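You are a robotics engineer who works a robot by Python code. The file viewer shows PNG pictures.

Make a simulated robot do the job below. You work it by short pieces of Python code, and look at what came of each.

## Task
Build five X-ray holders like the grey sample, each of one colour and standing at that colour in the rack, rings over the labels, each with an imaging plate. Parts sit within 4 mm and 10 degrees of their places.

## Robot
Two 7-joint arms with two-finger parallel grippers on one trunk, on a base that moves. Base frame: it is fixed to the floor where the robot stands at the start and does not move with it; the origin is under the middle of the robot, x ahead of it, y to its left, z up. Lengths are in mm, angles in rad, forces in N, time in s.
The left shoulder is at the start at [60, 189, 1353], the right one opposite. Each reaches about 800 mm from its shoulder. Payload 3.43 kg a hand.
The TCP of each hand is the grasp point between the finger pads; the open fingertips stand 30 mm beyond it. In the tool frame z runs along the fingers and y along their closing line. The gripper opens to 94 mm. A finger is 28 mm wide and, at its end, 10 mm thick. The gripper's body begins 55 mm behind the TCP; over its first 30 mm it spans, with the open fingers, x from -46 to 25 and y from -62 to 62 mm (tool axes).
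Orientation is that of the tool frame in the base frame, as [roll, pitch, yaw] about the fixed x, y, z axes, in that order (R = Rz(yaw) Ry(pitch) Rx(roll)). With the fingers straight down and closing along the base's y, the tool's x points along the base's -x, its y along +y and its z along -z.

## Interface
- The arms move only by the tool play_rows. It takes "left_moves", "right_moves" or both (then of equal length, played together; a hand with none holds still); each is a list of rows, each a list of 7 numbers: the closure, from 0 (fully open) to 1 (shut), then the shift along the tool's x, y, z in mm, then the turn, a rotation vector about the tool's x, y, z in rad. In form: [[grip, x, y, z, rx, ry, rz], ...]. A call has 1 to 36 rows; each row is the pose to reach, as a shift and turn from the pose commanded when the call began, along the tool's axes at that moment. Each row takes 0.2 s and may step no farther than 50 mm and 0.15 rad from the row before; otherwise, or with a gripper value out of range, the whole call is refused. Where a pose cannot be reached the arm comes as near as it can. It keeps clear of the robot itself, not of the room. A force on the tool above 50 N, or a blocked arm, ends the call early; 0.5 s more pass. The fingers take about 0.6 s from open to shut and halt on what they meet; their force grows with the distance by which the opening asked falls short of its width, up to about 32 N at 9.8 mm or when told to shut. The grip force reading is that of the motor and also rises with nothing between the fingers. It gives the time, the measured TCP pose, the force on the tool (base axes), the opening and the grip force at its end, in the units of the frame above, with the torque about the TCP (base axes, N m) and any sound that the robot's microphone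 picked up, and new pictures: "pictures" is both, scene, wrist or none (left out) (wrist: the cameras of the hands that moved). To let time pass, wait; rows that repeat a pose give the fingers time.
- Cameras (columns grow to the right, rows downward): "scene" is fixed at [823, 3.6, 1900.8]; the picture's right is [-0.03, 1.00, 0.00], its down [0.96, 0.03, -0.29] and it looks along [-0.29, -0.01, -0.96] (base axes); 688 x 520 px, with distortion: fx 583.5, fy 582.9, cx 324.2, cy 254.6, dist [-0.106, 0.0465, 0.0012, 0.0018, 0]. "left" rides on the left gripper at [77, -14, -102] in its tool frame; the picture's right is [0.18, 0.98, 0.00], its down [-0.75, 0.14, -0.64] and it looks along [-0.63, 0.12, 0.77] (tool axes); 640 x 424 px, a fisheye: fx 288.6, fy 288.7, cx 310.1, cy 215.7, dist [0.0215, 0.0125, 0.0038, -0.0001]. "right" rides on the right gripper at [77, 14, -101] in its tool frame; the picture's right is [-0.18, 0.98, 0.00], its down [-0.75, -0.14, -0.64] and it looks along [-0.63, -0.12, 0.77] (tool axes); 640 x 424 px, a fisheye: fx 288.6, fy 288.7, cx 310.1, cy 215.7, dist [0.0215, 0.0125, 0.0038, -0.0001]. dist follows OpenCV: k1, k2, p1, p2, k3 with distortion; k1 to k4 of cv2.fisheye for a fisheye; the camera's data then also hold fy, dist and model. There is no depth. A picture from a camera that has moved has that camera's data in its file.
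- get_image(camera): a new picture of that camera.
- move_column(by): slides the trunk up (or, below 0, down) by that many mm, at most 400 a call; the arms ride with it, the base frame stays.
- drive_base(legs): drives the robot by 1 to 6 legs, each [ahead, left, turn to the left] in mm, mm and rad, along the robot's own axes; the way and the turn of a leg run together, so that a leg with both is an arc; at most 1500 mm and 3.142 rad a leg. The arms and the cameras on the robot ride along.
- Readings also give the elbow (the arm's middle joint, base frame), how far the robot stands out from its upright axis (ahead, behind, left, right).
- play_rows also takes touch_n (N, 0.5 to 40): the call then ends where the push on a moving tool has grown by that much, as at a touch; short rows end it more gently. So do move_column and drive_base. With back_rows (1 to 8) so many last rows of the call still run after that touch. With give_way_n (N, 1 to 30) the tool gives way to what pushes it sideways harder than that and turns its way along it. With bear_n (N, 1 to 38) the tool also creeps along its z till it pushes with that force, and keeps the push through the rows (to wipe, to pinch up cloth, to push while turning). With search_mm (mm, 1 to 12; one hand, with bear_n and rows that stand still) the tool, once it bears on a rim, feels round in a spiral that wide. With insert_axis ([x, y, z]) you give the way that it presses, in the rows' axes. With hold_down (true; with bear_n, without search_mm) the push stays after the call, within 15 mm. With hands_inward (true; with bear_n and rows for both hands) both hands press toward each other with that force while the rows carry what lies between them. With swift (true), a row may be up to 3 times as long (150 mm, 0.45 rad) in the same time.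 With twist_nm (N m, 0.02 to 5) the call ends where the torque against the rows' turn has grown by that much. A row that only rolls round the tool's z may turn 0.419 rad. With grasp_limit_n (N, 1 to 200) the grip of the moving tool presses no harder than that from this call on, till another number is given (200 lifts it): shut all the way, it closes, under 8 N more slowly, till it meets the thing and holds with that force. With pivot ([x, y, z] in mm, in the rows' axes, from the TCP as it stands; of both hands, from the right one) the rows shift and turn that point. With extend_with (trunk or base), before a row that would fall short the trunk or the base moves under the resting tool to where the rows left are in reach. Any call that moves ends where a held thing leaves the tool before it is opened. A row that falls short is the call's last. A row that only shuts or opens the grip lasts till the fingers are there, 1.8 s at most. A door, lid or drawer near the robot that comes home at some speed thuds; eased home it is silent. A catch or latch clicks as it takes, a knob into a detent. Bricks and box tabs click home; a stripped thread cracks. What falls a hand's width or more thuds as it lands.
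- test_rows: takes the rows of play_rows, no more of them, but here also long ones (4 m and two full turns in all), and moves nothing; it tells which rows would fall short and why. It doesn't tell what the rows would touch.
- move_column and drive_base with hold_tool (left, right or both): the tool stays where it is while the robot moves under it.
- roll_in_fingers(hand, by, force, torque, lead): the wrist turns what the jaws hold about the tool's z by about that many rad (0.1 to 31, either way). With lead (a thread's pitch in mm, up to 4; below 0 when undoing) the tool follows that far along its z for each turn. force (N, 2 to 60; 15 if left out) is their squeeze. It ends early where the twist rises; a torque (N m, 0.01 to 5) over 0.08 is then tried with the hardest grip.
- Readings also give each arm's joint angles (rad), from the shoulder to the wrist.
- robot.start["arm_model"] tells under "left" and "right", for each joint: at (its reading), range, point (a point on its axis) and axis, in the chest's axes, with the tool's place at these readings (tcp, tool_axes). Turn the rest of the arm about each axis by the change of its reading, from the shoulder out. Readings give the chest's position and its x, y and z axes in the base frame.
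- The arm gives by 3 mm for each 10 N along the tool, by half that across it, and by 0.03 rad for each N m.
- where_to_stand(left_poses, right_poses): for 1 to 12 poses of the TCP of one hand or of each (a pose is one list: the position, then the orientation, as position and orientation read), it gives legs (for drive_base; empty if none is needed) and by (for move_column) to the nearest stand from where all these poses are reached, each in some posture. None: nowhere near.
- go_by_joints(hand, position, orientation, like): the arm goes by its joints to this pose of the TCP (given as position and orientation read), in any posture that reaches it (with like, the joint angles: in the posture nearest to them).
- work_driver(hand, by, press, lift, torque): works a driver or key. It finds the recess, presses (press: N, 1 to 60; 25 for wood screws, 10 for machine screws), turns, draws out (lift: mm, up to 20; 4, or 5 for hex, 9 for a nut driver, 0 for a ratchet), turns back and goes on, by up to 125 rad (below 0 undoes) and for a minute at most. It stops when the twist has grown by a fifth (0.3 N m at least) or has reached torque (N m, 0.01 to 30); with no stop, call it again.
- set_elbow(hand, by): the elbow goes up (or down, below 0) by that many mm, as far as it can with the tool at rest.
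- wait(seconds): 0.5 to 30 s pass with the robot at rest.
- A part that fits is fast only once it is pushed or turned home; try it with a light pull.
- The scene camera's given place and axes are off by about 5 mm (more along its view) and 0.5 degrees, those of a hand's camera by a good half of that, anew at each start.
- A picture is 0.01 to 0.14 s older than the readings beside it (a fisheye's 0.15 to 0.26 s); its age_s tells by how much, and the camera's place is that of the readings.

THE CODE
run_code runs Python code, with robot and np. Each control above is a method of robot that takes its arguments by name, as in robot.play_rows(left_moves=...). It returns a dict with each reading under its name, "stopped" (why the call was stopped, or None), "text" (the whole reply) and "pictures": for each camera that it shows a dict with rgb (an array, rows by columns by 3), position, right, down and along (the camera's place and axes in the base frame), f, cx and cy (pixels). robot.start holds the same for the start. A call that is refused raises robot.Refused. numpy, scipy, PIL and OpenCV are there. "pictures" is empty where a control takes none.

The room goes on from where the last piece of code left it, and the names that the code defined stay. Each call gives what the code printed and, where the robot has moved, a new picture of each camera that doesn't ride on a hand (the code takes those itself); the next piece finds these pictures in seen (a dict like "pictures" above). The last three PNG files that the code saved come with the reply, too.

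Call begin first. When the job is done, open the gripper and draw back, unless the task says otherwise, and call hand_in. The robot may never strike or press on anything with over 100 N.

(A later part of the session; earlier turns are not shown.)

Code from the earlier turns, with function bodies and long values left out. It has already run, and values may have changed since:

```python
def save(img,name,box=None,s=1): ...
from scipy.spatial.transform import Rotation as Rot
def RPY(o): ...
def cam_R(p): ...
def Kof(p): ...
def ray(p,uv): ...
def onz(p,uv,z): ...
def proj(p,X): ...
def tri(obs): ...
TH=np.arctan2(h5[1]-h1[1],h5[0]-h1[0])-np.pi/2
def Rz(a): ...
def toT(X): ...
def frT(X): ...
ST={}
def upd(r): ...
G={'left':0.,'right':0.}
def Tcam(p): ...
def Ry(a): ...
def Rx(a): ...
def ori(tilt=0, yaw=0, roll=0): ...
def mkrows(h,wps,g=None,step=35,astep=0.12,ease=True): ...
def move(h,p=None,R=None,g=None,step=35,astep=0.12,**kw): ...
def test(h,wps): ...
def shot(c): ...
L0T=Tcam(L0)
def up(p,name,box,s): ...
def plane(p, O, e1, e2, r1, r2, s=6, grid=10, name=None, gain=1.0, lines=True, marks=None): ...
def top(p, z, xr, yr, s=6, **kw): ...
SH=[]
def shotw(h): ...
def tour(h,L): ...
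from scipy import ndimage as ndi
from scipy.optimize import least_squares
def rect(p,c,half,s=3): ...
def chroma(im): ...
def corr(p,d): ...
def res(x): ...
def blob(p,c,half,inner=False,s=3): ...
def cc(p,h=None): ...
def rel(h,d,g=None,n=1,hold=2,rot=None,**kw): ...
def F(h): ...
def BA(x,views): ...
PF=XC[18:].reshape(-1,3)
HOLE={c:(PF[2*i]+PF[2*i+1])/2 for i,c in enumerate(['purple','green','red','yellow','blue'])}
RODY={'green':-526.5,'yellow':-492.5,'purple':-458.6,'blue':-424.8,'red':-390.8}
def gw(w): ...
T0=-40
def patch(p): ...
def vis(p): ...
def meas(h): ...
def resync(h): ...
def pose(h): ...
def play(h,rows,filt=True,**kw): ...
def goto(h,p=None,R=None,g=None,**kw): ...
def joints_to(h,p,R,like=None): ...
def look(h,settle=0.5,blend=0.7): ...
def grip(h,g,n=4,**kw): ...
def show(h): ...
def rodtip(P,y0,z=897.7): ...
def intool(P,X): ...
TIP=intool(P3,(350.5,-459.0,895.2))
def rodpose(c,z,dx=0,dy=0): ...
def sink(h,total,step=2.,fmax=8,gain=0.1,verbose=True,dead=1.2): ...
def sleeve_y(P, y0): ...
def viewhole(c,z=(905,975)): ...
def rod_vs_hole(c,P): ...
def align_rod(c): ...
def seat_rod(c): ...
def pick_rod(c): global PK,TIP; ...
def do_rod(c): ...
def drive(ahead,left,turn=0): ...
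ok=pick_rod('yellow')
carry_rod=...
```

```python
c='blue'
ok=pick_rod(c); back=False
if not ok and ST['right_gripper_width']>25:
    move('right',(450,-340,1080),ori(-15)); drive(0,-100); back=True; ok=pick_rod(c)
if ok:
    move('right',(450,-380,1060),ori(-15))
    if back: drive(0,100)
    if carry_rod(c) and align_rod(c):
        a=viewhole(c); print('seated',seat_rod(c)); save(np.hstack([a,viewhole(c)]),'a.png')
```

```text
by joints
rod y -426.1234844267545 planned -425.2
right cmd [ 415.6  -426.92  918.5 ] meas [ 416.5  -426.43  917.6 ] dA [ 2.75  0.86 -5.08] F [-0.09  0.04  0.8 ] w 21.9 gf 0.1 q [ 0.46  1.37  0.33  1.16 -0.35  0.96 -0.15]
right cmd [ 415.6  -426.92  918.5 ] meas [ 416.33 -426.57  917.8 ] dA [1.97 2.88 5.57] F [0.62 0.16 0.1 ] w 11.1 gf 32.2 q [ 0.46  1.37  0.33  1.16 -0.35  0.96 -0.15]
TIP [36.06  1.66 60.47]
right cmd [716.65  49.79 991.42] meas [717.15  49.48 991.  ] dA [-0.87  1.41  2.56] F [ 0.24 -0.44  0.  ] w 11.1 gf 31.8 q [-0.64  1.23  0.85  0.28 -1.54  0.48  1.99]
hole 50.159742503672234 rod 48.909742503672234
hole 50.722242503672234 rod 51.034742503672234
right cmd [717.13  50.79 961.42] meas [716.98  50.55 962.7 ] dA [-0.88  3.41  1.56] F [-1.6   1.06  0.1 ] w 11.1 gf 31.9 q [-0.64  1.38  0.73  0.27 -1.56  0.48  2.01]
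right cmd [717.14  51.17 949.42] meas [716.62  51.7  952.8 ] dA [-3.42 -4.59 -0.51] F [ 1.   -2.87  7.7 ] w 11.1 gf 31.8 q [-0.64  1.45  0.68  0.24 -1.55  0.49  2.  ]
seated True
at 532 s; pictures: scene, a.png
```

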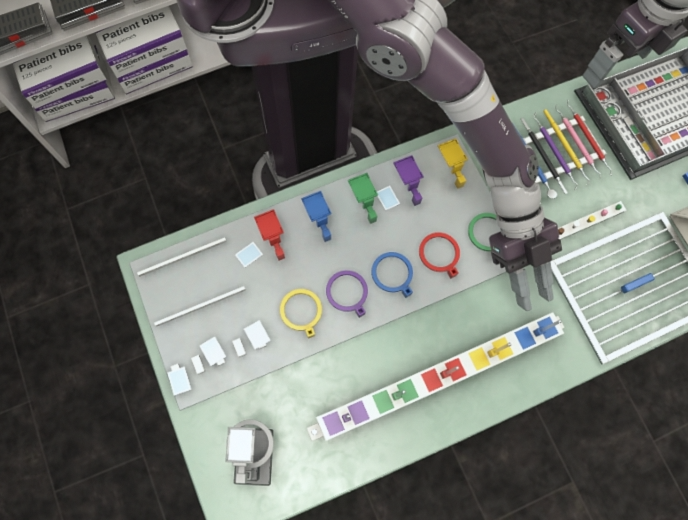

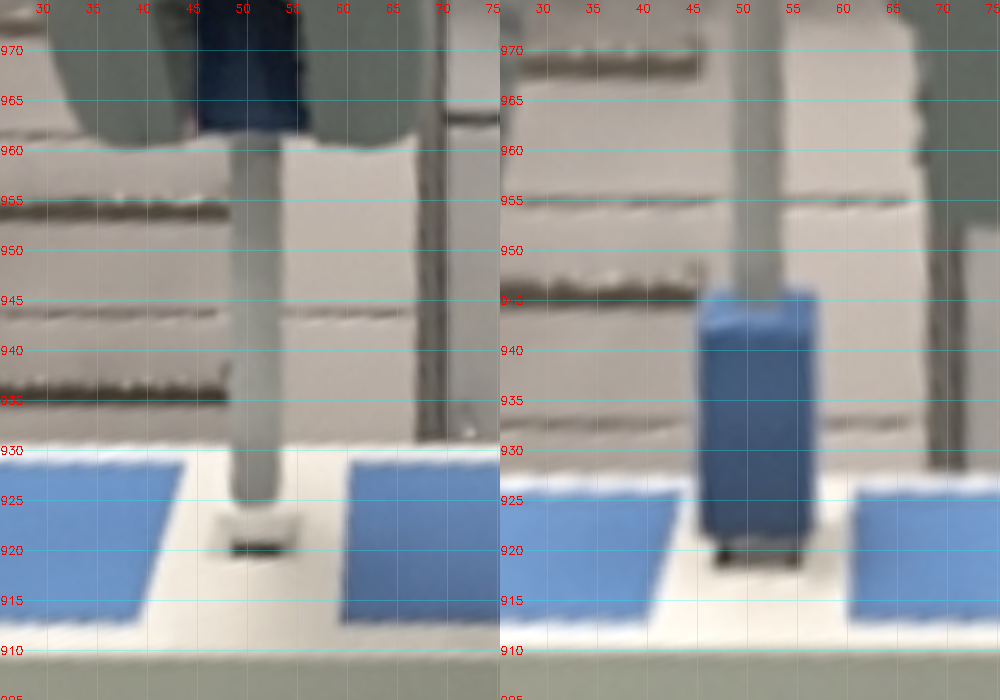

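```python
move('right',(590,0,1110),ori(35))
RING={c:PF[10+i].copy() for i,c in enumerate(['yellow','purple','blue','red','green'])}
rows=[]
for c,C in RING.items():
    hub=C+np.array([45,0,17]); sc=[]
    for k,p in enumerate(SH):
        q=cc(p);uv=proj(q,hub);d=hub-q['position']
        if 15<uv[1]<200 and 30<uv[0]<610 and q['rgb'][int(uv[1])-8:int(uv[1])+8,int(uv[0])-8:int(uv[0])+8].astype(float).std(2).mean()>10: sc.append((np.linalg.norm(d)**2/abs(d[2]),k))
    sc.sort()
    rows.append(np.vstack([top(cc(SH[k]),904.8,(570,600),(round(C[1])-15,round(C[1])+15),10,grid=5) for _,k in sc[:3]]))
    print(c,C,sc[:3])
save(np.hstack(rows),'a.png')
```

```text
yellow [ 538.79 -298.2   887.84] [(np.float64(203.0330835518473), 25), (np.float64(205.9856885044729), 24), (np.float64(228.0053968309519), 5)]
purple [ 539.13 -210.65  887.64] [(np.float64(187.71603990520364), 24), (np.float64(262.94315168573894), 25), (np.float64(275.25529598102884), 15)]
blue [ 539.36 -122.34  887.67] [(np.float64(244.95791073105363), 15), (np.float64(252.67214391948193), 27), (np.float64(259.3286658345852), 23)]
red [538.79 -27.73 887.92] [(np.float64(200.2335768867686), 21), (np.float64(221.72010049235345), 16), (np.float64(261.0341991381899), 17)]
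green [539.38  72.38 888.09] [(np.float64(250.58587520365882), 16), (np.float64(351.6149595107666), 18), (np.float64(399.15177253174085), 21)]
at 534 s; pictures: scene, a.png
```

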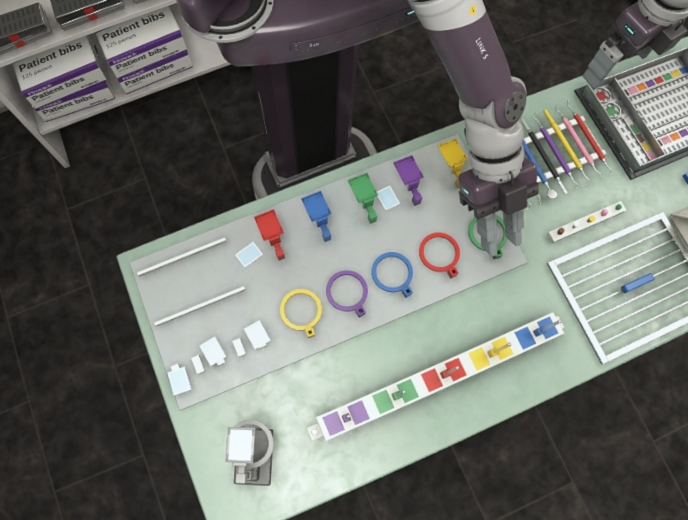

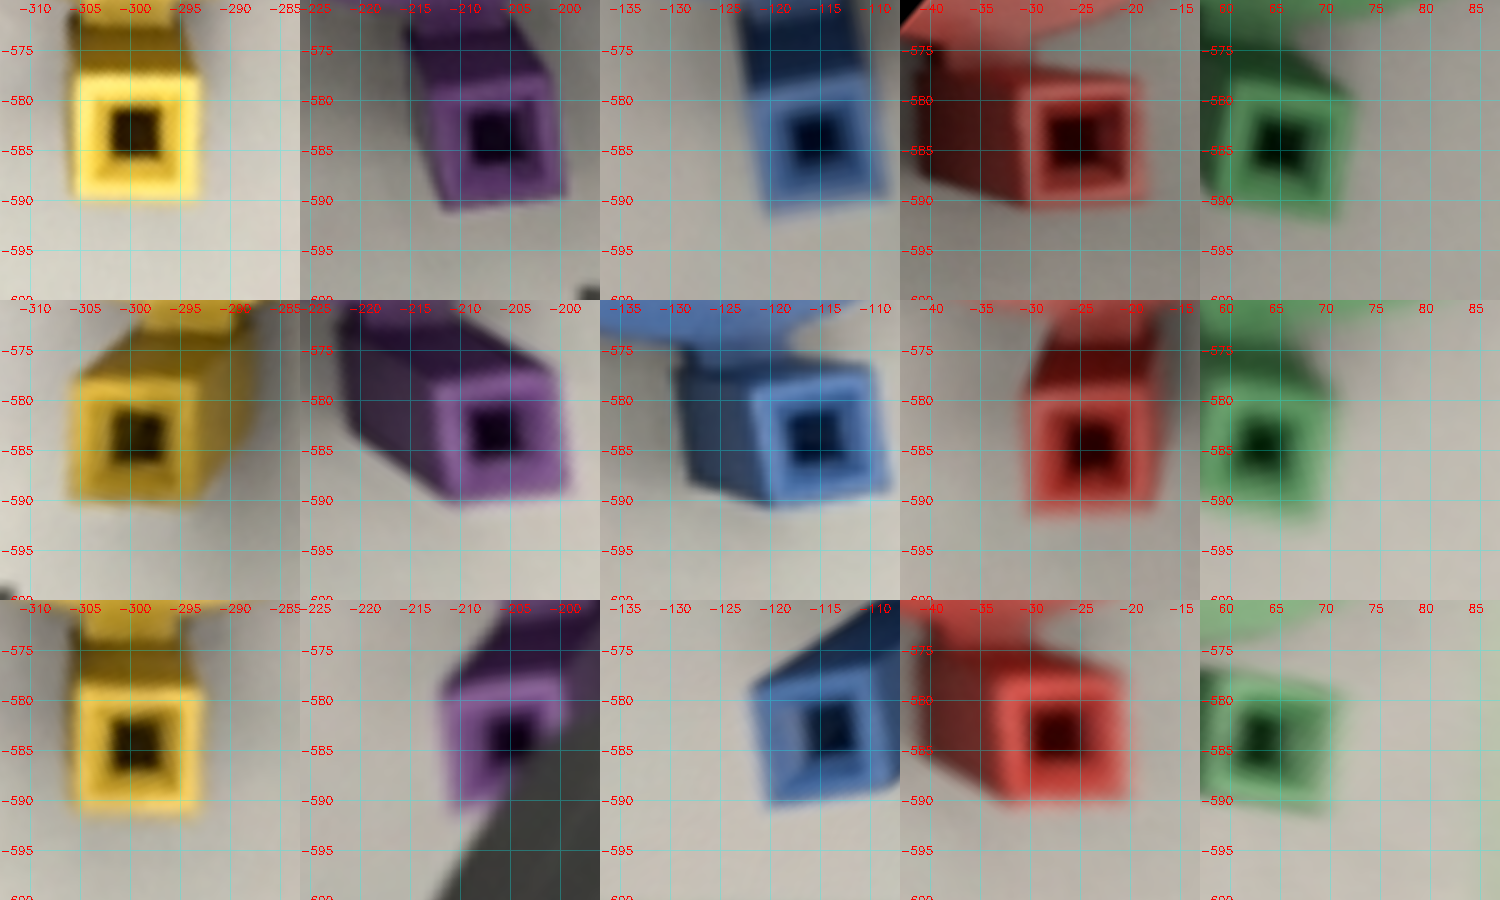

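```python
HUB={'yellow':(584.0,-299.4),'purple':(584.0,-205.9),'blue':(584.0,-115.3),'red':(584.3,-25.0),'green':(584.3,64.8)}
RYAW={c:np.degrees(np.arctan2(HUB[c][1]-RING[c][1],HUB[c][0]-RING[c][0])) for c in HUB};print(RYAW)
TR=30;MAT=884.7
def ringc(P,c,z):
    b=blob(P,np.array([c[0],c[1],z]),40,inner=True); return b
def pick_ring(c,h='right'):
    global HB,PK
    a=RYAW[c];R=ori(TR,a);p=np.r_[HUB[c],0]+Rz(np.radians(a))@np.array([-3.9,0,0])
    Z=lambda z:np.array([p[0],p[1],z])
    t=test(h,[(Z(1060),R),(Z(920.5),R)])
    if not t.startswith('every'): print(t); return False
    move(h,Z(1060),R,g=gw(26)); goto(h,Z(970),R); goto(h,Z(945),R,step=8); goto(h,Z(935),R,step=4)
    P=look(h); print('ring seen',ringc(P,RING[c],887.6),RING[c])
    goto(h,Z(927),R,step=3); goto(h,Z(920.7),R,step=2); show(h)
    if abs(F(h)[2])>4: return False
    P0=look(h)
    grip(h,1,5); show(h)
    PK=look(h); b=ringc(PK,RING[c],887.6); print('ring held',b)
    HB=intool(PK,np.r_[HUB[c],MAT]); print('HB',HB)
    y0=round(HUB[c][1])
    save(np.hstack([top(q,889.7,(495,600),(y0-45,y0+45),6,grid=5) for q in(P0,PK)]),'b.png')
    move(h,Z(960),R,step=10); 
    return 11<ST[h+'_gripper_width']<14
ok=pick_ring('yellow'); print(ok)
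P=look('right'); save(P['rgb'],'a.png',s=2)
```

```text
{'yellow': np.float64(-1.5262538574345792), 'purple': np.float64(6.047940496895043), 'blue': np.float64(8.961729529594347), 'red': np.float64(3.4348017179788175), 'green': np.float64(-9.575930448409368)}
right hand would fall short: row 1, 2 (row 1: joint 3, 5 at its end (1 is at the shoulder); short by 44.0 mm and 0.017 rad; another posture of the arm reaches the last pose; with extend_with the robot looks for a place from which the rows are in reach)
False
at 535 s; pictures: scene, a.png
```

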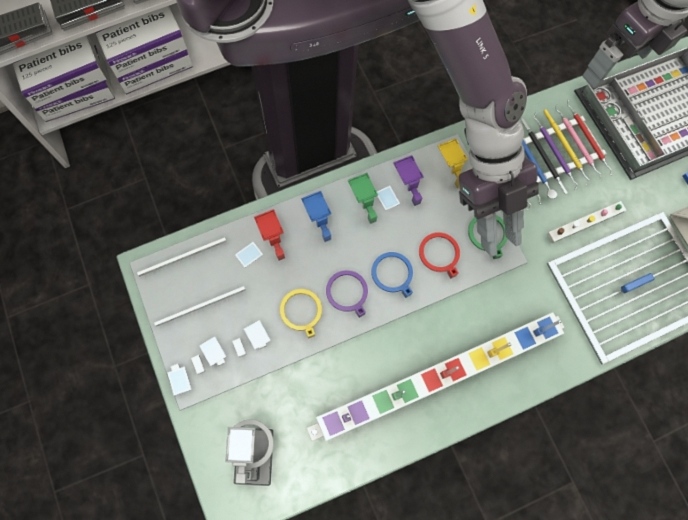

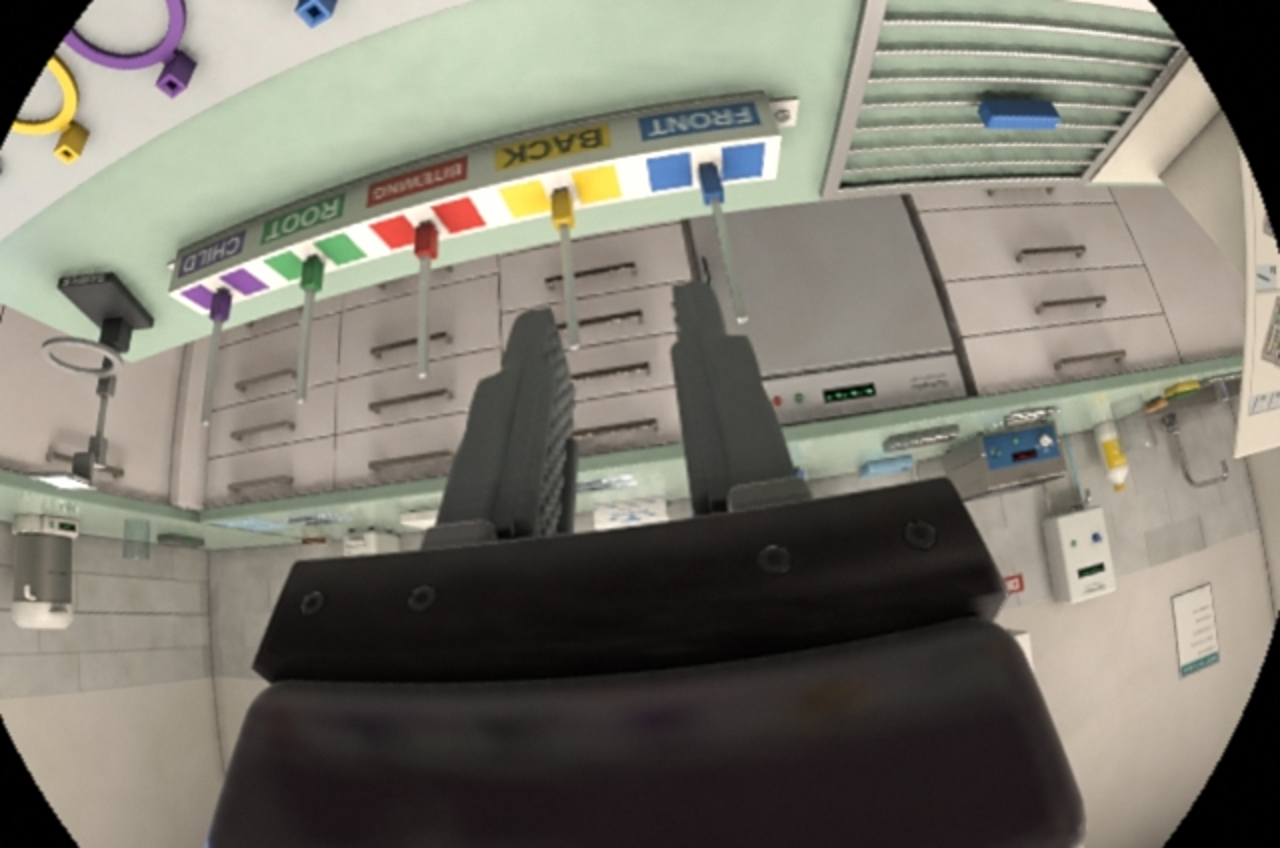

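```python
TR=10
joints_to('right',(520,-200,1120),ori(0),like=[0,0.6,0.4,1.8,0,0.3,0]); show('right')
drive(50,0)
def pick_ring(c,h='right'):
    global HB,PK
    a=RYAW[c];R=ori(TR,a);p=np.r_[HUB[c],0]+Rz(np.radians(a))@np.array([3.0,0,0])
    Z=lambda z:np.array([p[0],p[1],z])
    t=test(h,[(Z(1080),R),(Z(920),R)])
    if not t.startswith('every'): print(t); return False
    move(h,Z(1080),R,g=gw(26)); goto(h,Z(970),R); goto(h,Z(945),R,step=8); goto(h,Z(935),R,step=4)
    P=look(h); print('ring seen',ringc(P,RING[c],887.6),RING[c])
    goto(h,Z(927),R,step=3); goto(h,Z(920.2),R,step=2); show(h)
    if abs(F(h)[2])>4: return False
    P0=look(h)
    grip(h,1,5); show(h)
    PK=look(h); b=ringc(PK,RING[c],887.6); print('ring held',b)
    HB=intool(PK,np.r_[HUB[c],MAT]); print('HB',HB)
    y0=round(HUB[c][1])
    save(np.hstack([top(q,889.7,(495,600),(y0-45,y0+45),6,grid=5) for q in(P0,PK)]),'b.png')
    move(h,Z(960),R,step=10); 
    return 11<ST[h+'_gripper_width']<14
ok=pick_ring('yellow'); print(ok)
P=look('right'); save(P['rgb'],'a.png',s=2)
```

```text
right cmd [ 521.05 -199.89 1121.2 ] meas [ 521.05 -199.89 1121.2 ] dA [0. 0. 0.] F [-0.67 -0.02  0.6 ] w 30.0 gf 0.0 q [-0.12  0.42  0.54  1.79  0.    0.39  0.13]
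base [161.49 -59.23] 0.016642305594550544
ring seen None [ 538.79 -298.2   887.84]
right cmd [ 587.12 -299.29  920.02] meas [ 587.84 -298.22  919.  ] dA [-1.41 -2.91  0.5 ] F [-0.93 -0.35  0.5 ] w 25.9 gf 0.1 q [ 0.17  0.73  1.24  0.96  0.5   0.04 -0.63]
right cmd [ 587.25 -299.09  919.94] meas [ 587.96 -297.95  919.5 ] dA [0.78 3.43 1.6 ] F [ 0.41 -0.08 -0.7 ] w 12.2 gf 31.6 q [ 0.17  0.74  1.2   0.99  0.49  0.05 -0.62]
ring held None
HB [ 9.45 -0.75 33.99]
True
at 557 s; pictures: scene, b.png, a.png
```

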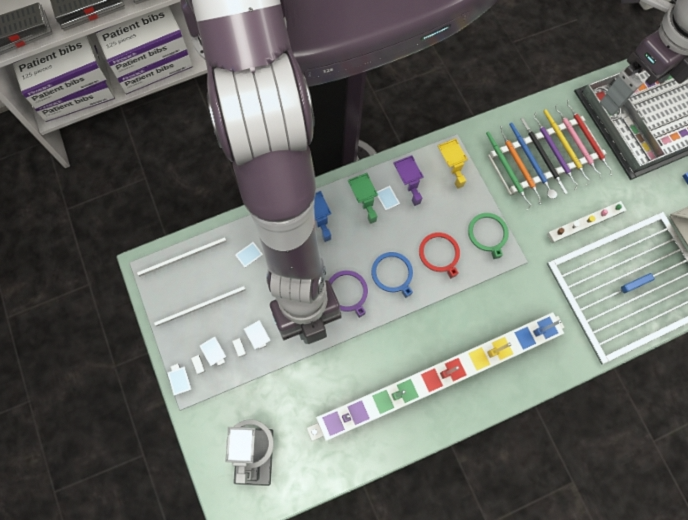

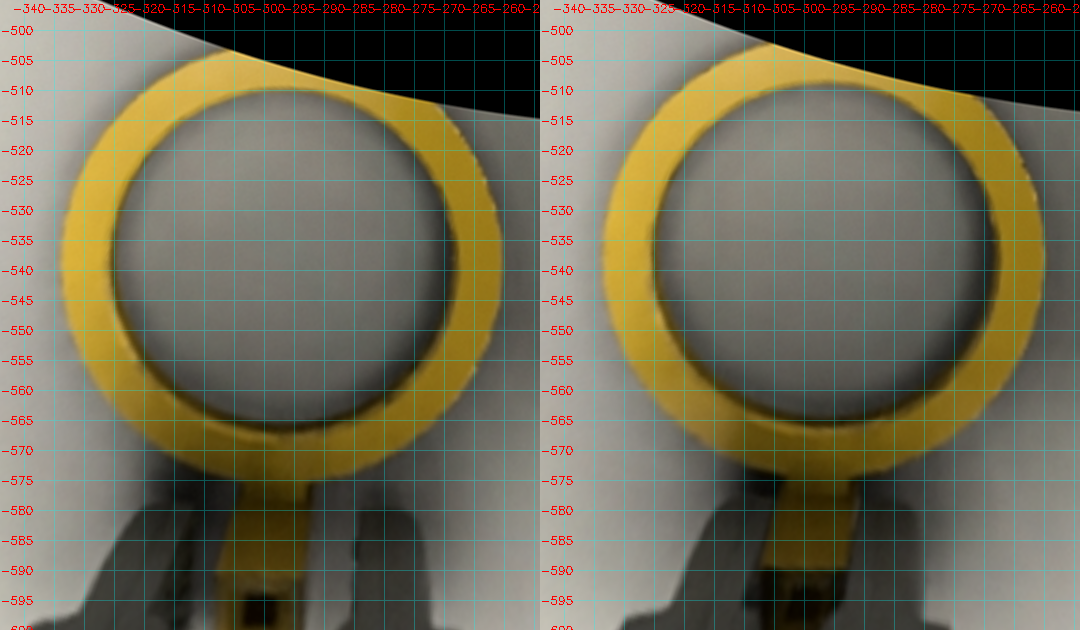

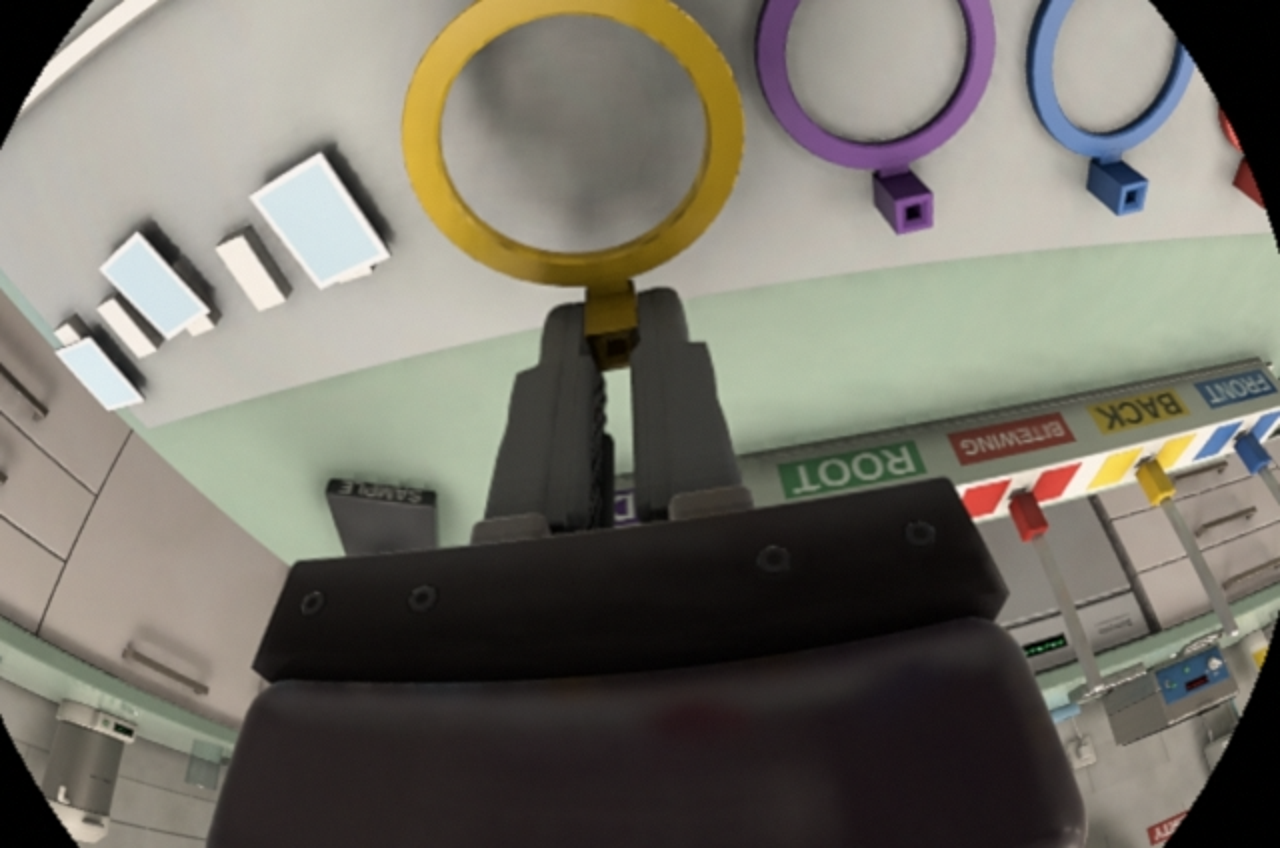

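```python
l0=cc(L0T,'left')
print('board',tri([(l0,(1240/2,635/2)),(cc(SH[18]),((1830-1280),800-424))]))
print('board foot',onz(l0,(1165/2,378/2),1000),onz(l0,(1115/2,490/2),884))
def ringfit(P,hb):
    # ring centre (tool frame) from the inner and outer edge of its top face
    R=P['R']; up=R@ori(TR).T@np.array([0,0,1.]); ex=R@ori(TR).T@np.array([1.,0,0]); ey=np.cross(up,ex)
    c=P['tcp']+R@hb-45.4*ex+5*up; s=5
    im=plane(P,c,ex,-ey,(-42,42),(-42,42),s,grid=0).astype(np.float32)
    pts=[]
    for a in np.radians(np.r_[np.arange(-130,-35,3),np.arange(35,125,3)]):
        rr=np.arange(33.5,39.5,.1); xs=(rr*np.cos(a)+42)*s; ys=(rr*np.sin(a)+42)*s
        v=np.stack([ndi.map_coordinates(im[...,k],[ys,xs],order=1) for k in range(3)],1)
        g=np.linalg.norm(np.gradient(ndi.gaussian_filter1d(v,3,axis=0),axis=0),axis=1); k=np.argmax(g)
        if 2<k<len(rr)-3: pts.append((rr[k]*np.cos(a),rr[k]*np.sin(a)))
    pts=np.array(pts)
    so=least_squares(lambda x:np.hypot(pts[:,0]-x[0],pts[:,1]-x[1])-x[2],[0,0,36.5],loss='cauchy',f_scale=.2)
    return so.x,np.median(abs(so.fun)),len(pts)
print(ringfit(PK,HB),ringfit(P,HB))
RODTOP=1021.5
def hubpose(c,z,dx=0,dy=0):
    R=ori(TR); return np.array([HOLE[c][0]+dx,HOLE[c][1]+dy,z])-R@HB,R
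x,_,_=ringfit(P,HB); HB=HB+ori(TR).T@np.array([x[0],x[1]*0.3,0]); print(HB)
c='yellow'
wp=[((600,-250,1110),ori(TR)),((700,HOLE[c][1],1110),ori(TR)),hubpose(c,RODTOP+45),hubpose(c,943)]
t=test('right',wp);print(t)
if t.startswith('every'):
    for p,R in wp[:2]: move('right',p,R)
    goto('right',*wp[2]); show('right')
    P=look('right'); save(P['rgb'],'a.png',s=2)
    H=HOLE[c]; top(P,RODTOP,(720,755),(H[1]-20,H[1]+20),15,grid=5,name='b.png')
```

```text
board (array([ 794.06,  419.41, 1143.23]), [array([0. , 0.2]), array([ 0.1, -0.3])])
board foot [ 534.68  269.15 1000.  ] [837.87 420.69 884.  ]
(array([-0.91,  1.42, 36.77]), np.float64(0.07050943019499911), 62) (array([ 1.36,  1.79, 36.72]), np.float64(0.06470614880064929), 62)
[ 8.11 -0.21 34.22]
every row is in reach
right cmd [ 741.41  -37.5  1101.55] meas [ 741.98  -39.14 1101.2 ] dA [ 1.33 -0.4  -2.96] F [-0.5   0.12 -0.3 ] w 12.2 gf 31.5 q [-0.39  1.1   0.06  1.15 -0.11  0.67  0.49]
at 564 s; pictures: scene, a.png, b.png
```

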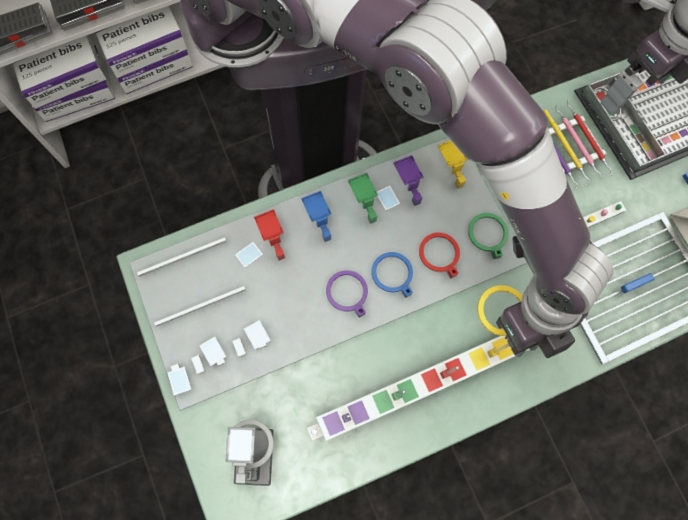

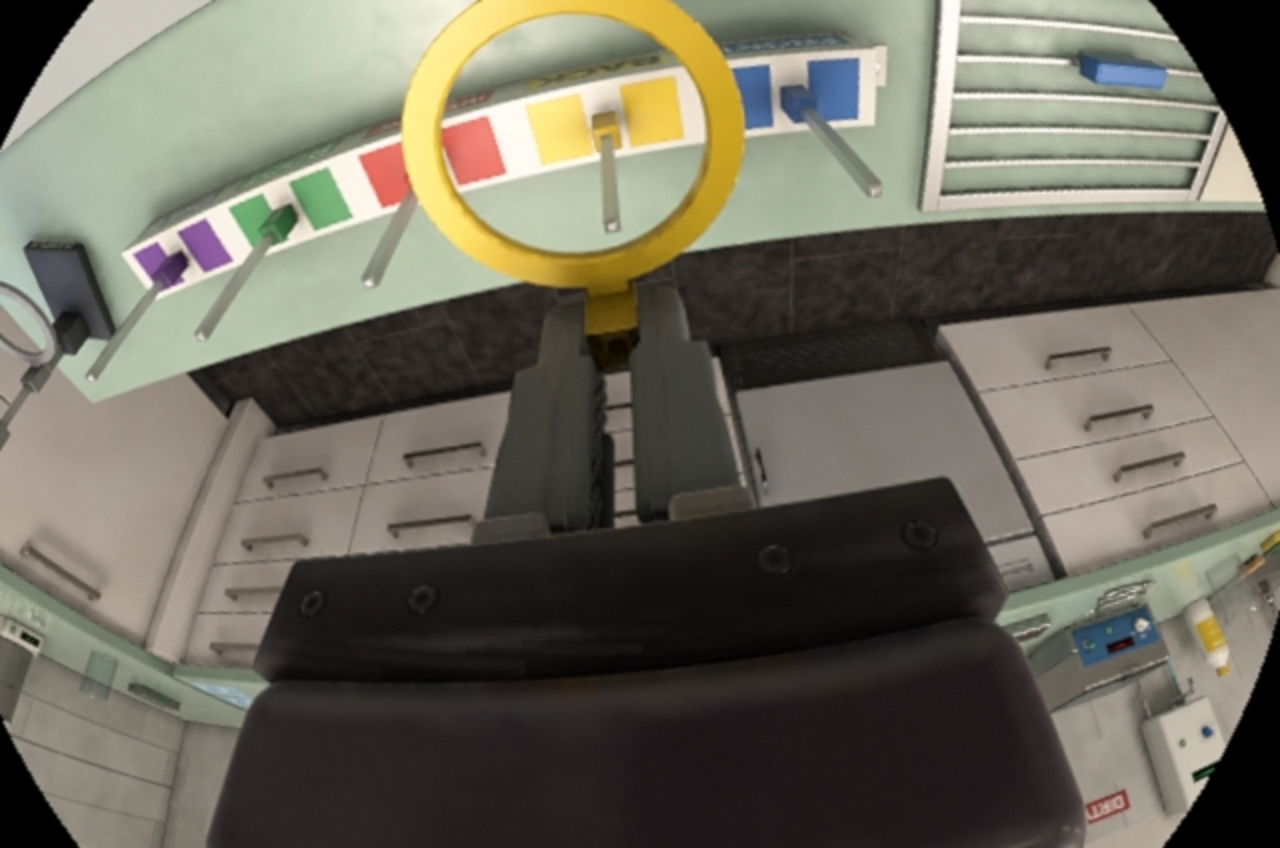

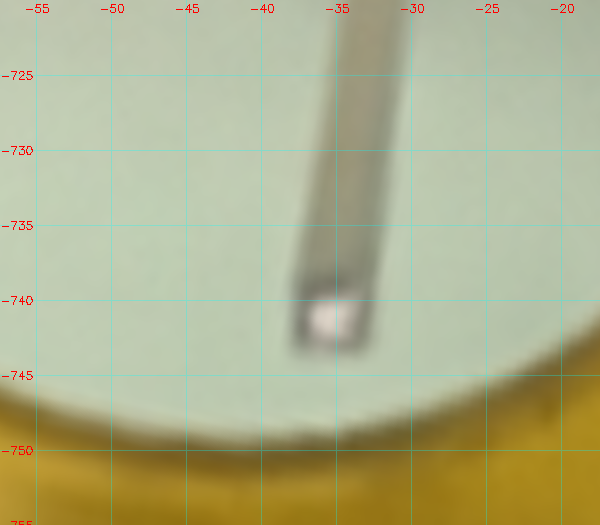

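```python
MOUNT={}
for h in G:
    A=np.array([p['R'].T@(p['position']-p['tcp']) for p in SH if p['hand']==h])
    Rm=Rot.from_matrix([p['R'].T@cam_R(p) for p in SH if p['hand']==h])
    print(h,np.median(A,0),A.std(0)); MOUNT[h]=(np.median(A,0),Rm.mean().as_matrix())
def atpose(p,t,R):
    h=p['hand'];q=dict(p);q['position']=t+R@MOUNT[h][0];C=R@MOUNT[h][1]
    q['right'],q['down'],q['along']=C[:,0],C[:,1],C[:,2];q['tcp'],q['R']=t,R
    return cc(q)
def look(h,settle=0.5,blend=0.6):
    if settle: upd(robot.wait(seconds=settle))
    if h=='scene': return cc(shot('scene'),'scene')
    p=shot(h); m,M=meas(h); p['hand']=h; c,C=pose(h)
    M2=cam_R(p)@MOUNT[h][1].T; m2=p['position']-M2@MOUNT[h][0]; m=(m+m2)/2
    if np.linalg.norm(c-m)>3: blend=0
    return atpose(p,m+blend*(c-m),Rot.from_rotvec(blend*Rot.from_matrix(C@M.T).as_rotvec()).as_matrix()@M)
for q in (PK,P):
    print(q['R'].T@(q['position']-q['tcp']), ringfit(atpose(q,q['tcp'],q['R']),HB))
P=look('right'); print(ringfit(P,HB))
top(P,RODTOP,(720,755),(H[1]-20,H[1]+20),15,grid=5,name='b.png');
```

```text
left [  77.04  -14.26 -101.58] [0.56 0.96 0.95]
right [  76.65   14.27 -101.46] [0.8  0.75 0.93]
[  78.33   14.74 -103.79] (array([-1.25,  0.3 , 36.66]), np.float64(0.07448799466633815), 62)
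[  77.76   16.22 -102.73] (array([-1.37,  0.31, 36.66]), np.float64(0.060955688684313), 62)
(array([-1.41,  0.29, 36.68]), np.float64(0.08567953006097184), 62)
at 564 s; pictures: scene, b.png
```

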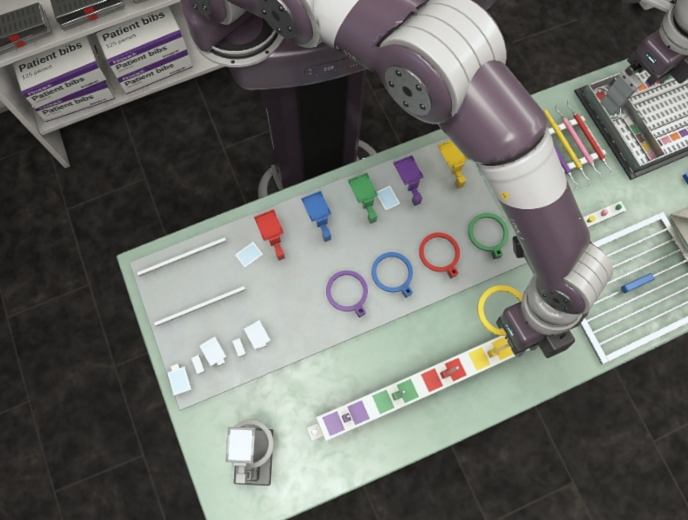

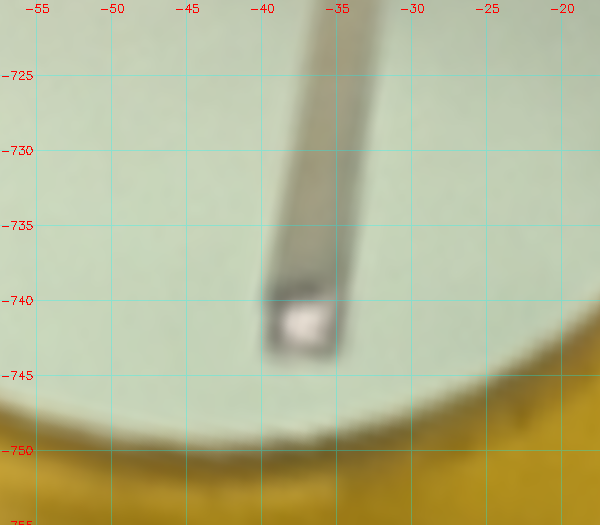

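```python
x,_,_=ringfit(P,HB); HB=HB+ori(TR).T@np.array([x[0],x[1],0]); print(HB)
wp=[((560,230,1150),ori(15,-30)),((720,115,1045),ori(40,-75))]
t=test('left',wp);print(t)
if t.startswith('every'):
    move('left',*wp[0]); goto('left',*wp[1]); show('left')
    goto('right',*hubpose(c,RODTOP+10,dx=1),step=8); show('right')
    Q1=look('left'); save(Q1['rgb'],'a.png',s=2)
    plane(Q1,(0,H[1],0),(1,0,0),(0,0,1),(700,775),(915,1065),7,grid=5,name='b.png')
```

```text
[ 9.5   0.08 33.98]
every row is in reach
left cmd [ 719.85  115.32 1045.3 ] meas [ 719.4   116.28 1046.2 ] dA [-0.68 -2.91 -1.5 ] F [ 0.48  0.33 -0.4 ] w 94.0 gf 0.1 q [ 0.22  0.96  0.69  0.83  0.96  0.9  -2.27]
right cmd [ 743.69  -37.44 1066.54] meas [ 743.57  -37.11 1066.1 ] dA [ 1.33 -0.4  -2.96] F [ 0.45 -0.21  0.2 ] w 12.2 gf 32.1 q [-0.39  1.18  0.07  1.09 -0.12  0.64  0.5 ]
at 573 s; pictures: scene, a.png, b.png
```

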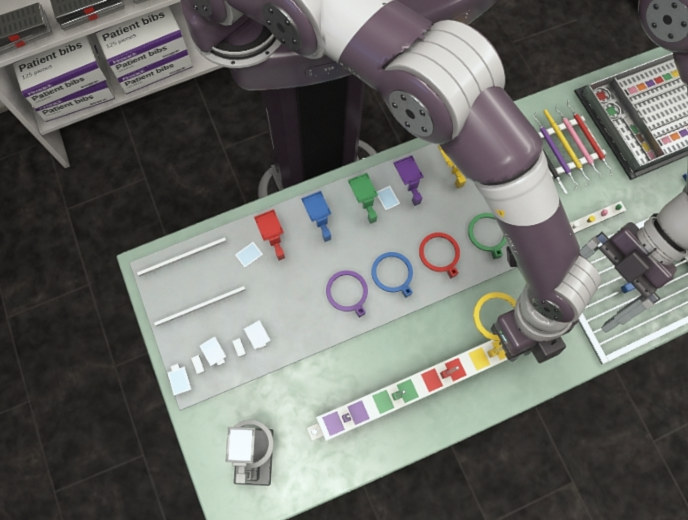

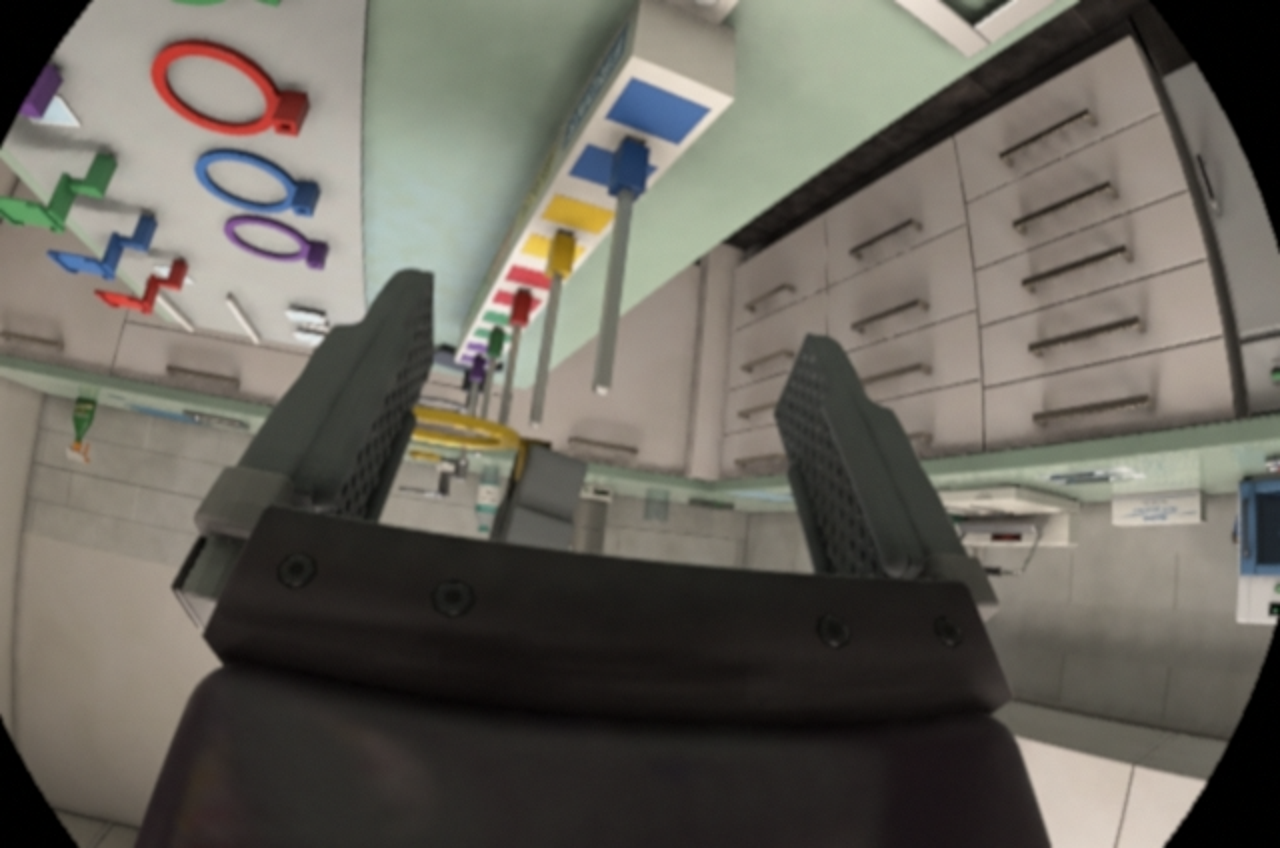

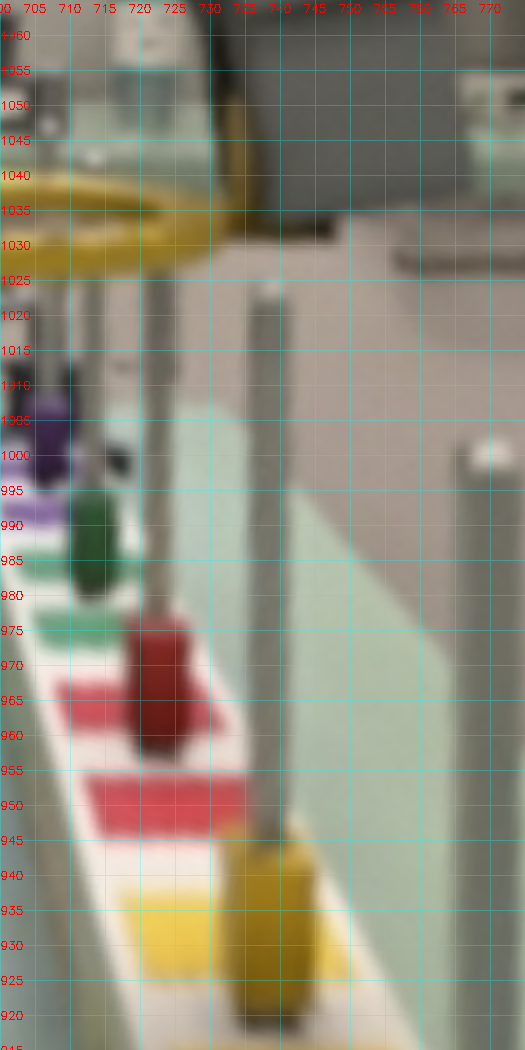

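```python
RODTOP=1023.5
goto('right',*hubpose(c,RODTOP+3,dx=-0.5,dy=0.1),step=3)
Q1=look('left'); a=plane(Q1,(0,H[1],0),(1,0,0),(0,0,1),(715,765),(1005,1055),10,grid=5)
ok=sink('right',16,1.,fmax=5)
Q1=look('left'); b=plane(Q1,(0,H[1],0),(1,0,0),(0,0,1),(715,765),(1005,1055),10,grid=5)
save(np.hstack([a,b]),'a.png')
```

```text
1.0 [ 742.21  -37.44 1060.48] [ 741.33  -38.4  1061.  ] [ 0.26 -1.11 -0.3 ] [-0.02  0.03  0.  ]
2.0 [ 742.21  -37.44 1059.48] [ 741.64  -37.   1059.7 ] [0.02 0.76 0.4 ] [0.03 0.03 0.01]
3.0 [ 742.21  -37.44 1058.48] [ 741.26  -37.6  1059.  ] [ 0.17 -1.07  0.  ] [ 0.    0.01 -0.01]
4.0 [ 742.21  -37.44 1057.48] [ 741.37  -38.31 1057.1 ] [ 0.65 -0.74  0.4 ] [ 0.02 -0.02  0.02]
5.0 [ 742.21  -37.44 1056.48] [ 741.88  -37.44 1055.8 ] [0.29 0.64 0.9 ] [ 0.01 -0.04 -0.01]
6.0 [ 742.21  -37.44 1055.48] [ 742.47  -36.39 1055.5 ] [-0.03 -0.31  0.3 ] [0. 0. 0.]
7.0 [ 742.21  -37.44 1054.48] [ 741.25  -37.37 1054.5 ] [ 0.45  0.02 -0.3 ] [-0.03  0.    0.01]
8.0 [ 742.21  -37.44 1053.48] [ 741.74  -37.49 1054.4 ] [-0.51  0.56 -0.3 ] [-0.03 -0.01 -0.01]
9.0 [ 742.21  -37.44 1052.48] [ 741.21  -38.9  1053.  ] [ 0.77 -0.24 -0.5 ] [-0.    0.01  0.03]
10.0 [ 742.21  -37.44 1051.48] [ 742.01  -37.39 1052.  ] [ 0.27 -0.12 -0.3 ] [0. 0. 0.]
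11.0 [ 742.21  -37.44 1050.48] [ 742.49  -37.06 1050.7 ] [0.49 0.11 0.  ] [ 0.03  0.01 -0.02]
12.0 [ 742.21  -37.44 1049.48] [ 741.95  -38.24 1048.5 ] [-0.66 -0.25 -0.1 ] [0.01 0.02 0.01]
13.0 [ 742.21  -37.44 1048.48] [ 742.31  -38.19 1048.6 ] [ 0.39  0.37 -0.4 ] [ 0.04 -0.01  0.  ]
14.0 [ 742.21  -37.44 1047.48] [ 742.01  -38.6  1048.5 ] [ 0.02 -0.67 -0.6 ] [-0.02 -0.01  0.  ]
15.0 [ 742.21  -37.44 1046.48] [ 741.11  -38.41 1046.6 ] [-0.48 -0.33  0.2 ] [ 0.01 -0.02 -0.02]
16.0 [ 742.21  -37.44 1045.48] [ 741.7   -37.58 1045.7 ] [ 0.23 -0.22  0.9 ] [-0.    0.01  0.  ]
at 590 s; pictures: scene, a.png
```

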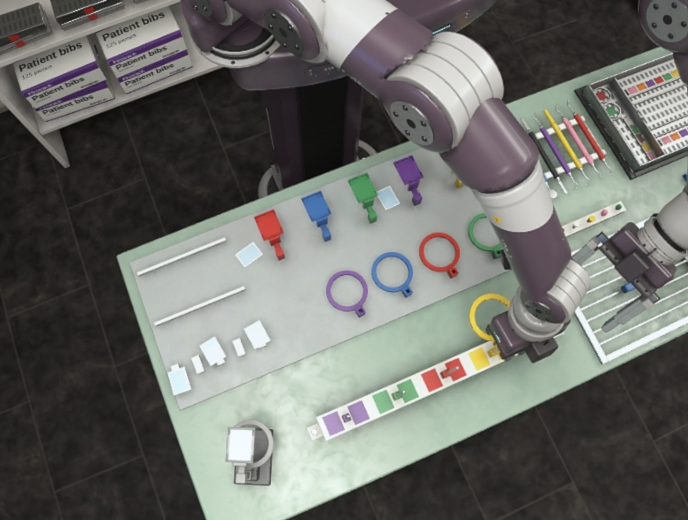

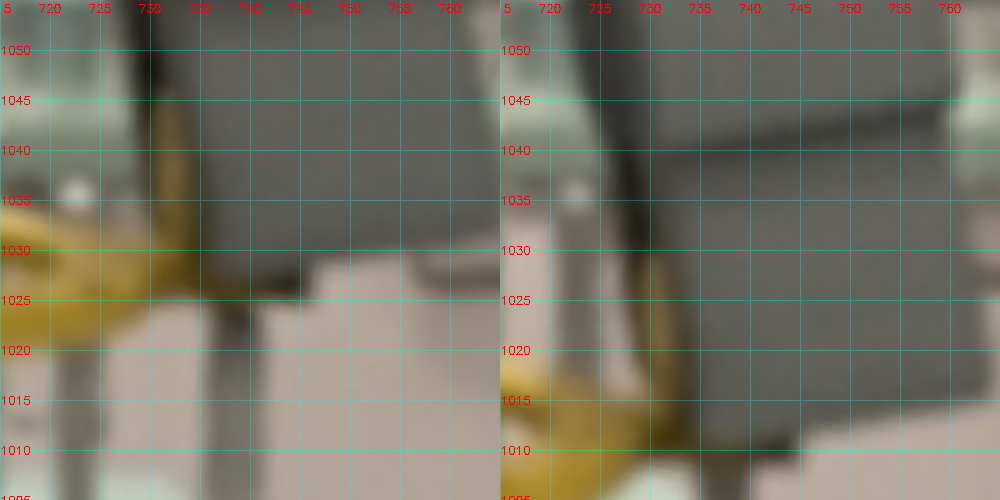

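```python
ok=sink('right',56,4,fmax=5,verbose=False); show('right')
if ok: sink('right',16,1,fmax=5)
Q1=look('left'); plane(Q1,(0,H[1],0),(1,0,0),(0,0,1),(690,775),(915,1040),7,grid=5,name='a.png');
```

```text
right cmd [742.21 -37.47 989.48] meas [742.74 -37.72 989.9 ] dA [ 1.33 -0.4  -2.96] F [ 0.09 -0.04 -0.2 ] w 12.2 gf 31.8 q [-0.39  1.38  0.08  0.95 -0.13  0.57  0.51]
1.0 [742.21 -37.47 988.48] [742.55 -37.42 988.5 ] [ 0.05 -0.13 -0.9 ] [-0.    0.01  0.  ]
2.0 [742.21 -37.47 987.48] [743.52 -38.41 987.4 ] [ 0.32  0.95 -0.2 ] [ 0.   -0.02  0.  ]
3.0 [742.21 -37.47 986.48] [741.59 -38.08 985.6 ] [-0.24  0.44 -0.1 ] [ 0.01  0.   -0.03]
4.0 [742.21 -37.47 985.48] [741.18 -38.   985.2 ] [ 0.68 -0.2  -0.7 ] [ 0.02 -0.01  0.  ]
5.0 [742.21 -37.47 984.48] [741.12 -37.42 984.1 ] [-0.19 -0.9   0.9 ] [0.   0.   0.05]
6.0 [742.21 -37.47 983.48] [740.8  -36.18 983.7 ] [-0.12 -0.5  -0.9 ] [-0.01  0.    0.02]
7.0 [742.21 -37.47 982.48] [741.69 -38.57 983.6 ] [-0.01  0.22  0.2 ] [-0.02 -0.01 -0.01]
8.0 [742.21 -37.47 981.48] [741.59 -38.08 984.3 ] [0.37 0.82 1.6 ] [ 0.01 -0.   -0.02]
9.0 [742.21 -37.47 980.48] [741.64 -38.43 981.3 ] [ 1.03  1.29 -0.4 ] [ 0.05 -0.01  0.02]
10.0 [742.21 -37.34 979.48] [741.86 -38.2  980.4 ] [-0.97 -0.44  0.4 ] [ 0.01 -0.03  0.  ]
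11.0 [742.21 -37.34 978.48] [741.82 -38.29 980.3 ] [ 1.54 -0.48  2.1 ] [ 0.05 -0.02 -0.03]
12.0 [742.37 -37.34 977.48] [742.21 -37.92 980.2 ] [0.3  0.41 5.2 ] [ 0.08  0.02 -0.02]
at 614 s; pictures: scene, a.png
```

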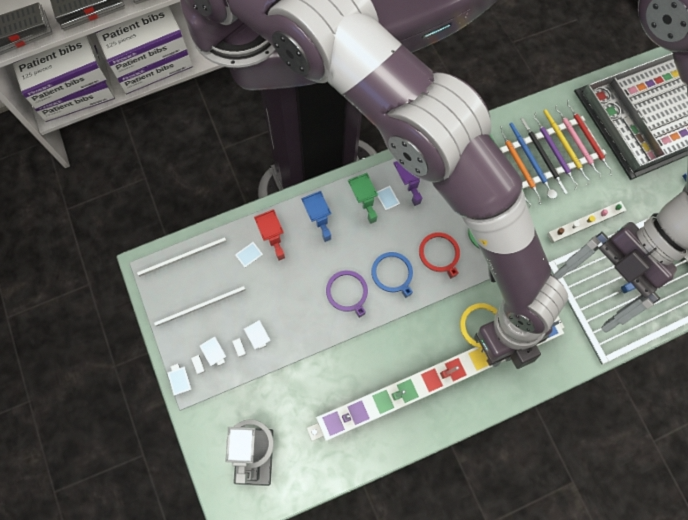

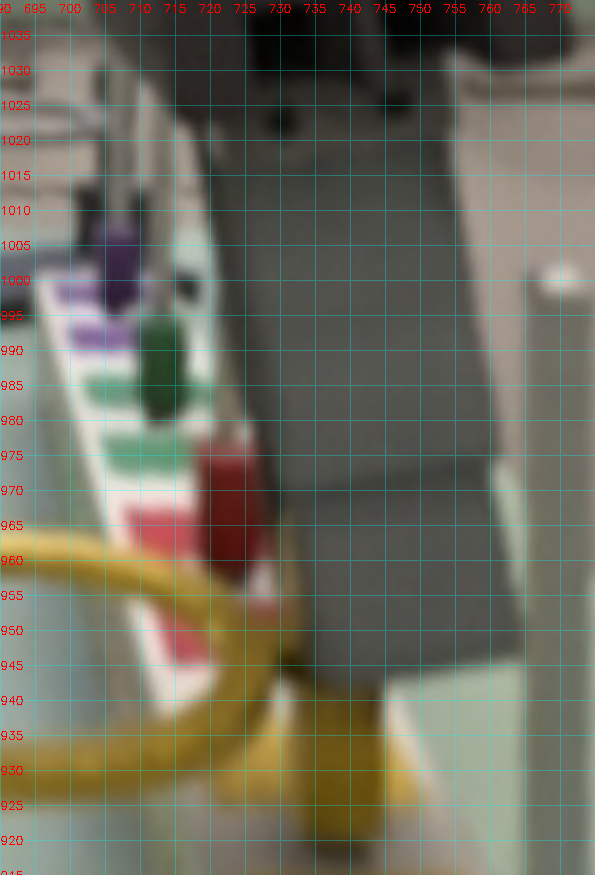

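```python
rel('right',(0,0,1.5),filt=False); grip('right',gw(28),4)
p,R=pose('right'); move('right',p+[0,0,15],R,step=5); move('right',(p[0],p[1],1090),R,step=25)
Q1=look('left'); plane(Q1,(0,H[1],0),(1,0,0),(0,0,1),(650,775),(915,1040),7,grid=5,name='a.png')
P=look('right'); save(P['rgb'],'b.png',s=2)
```

```text
at 620 s; pictures: scene, a.png, b.png
```

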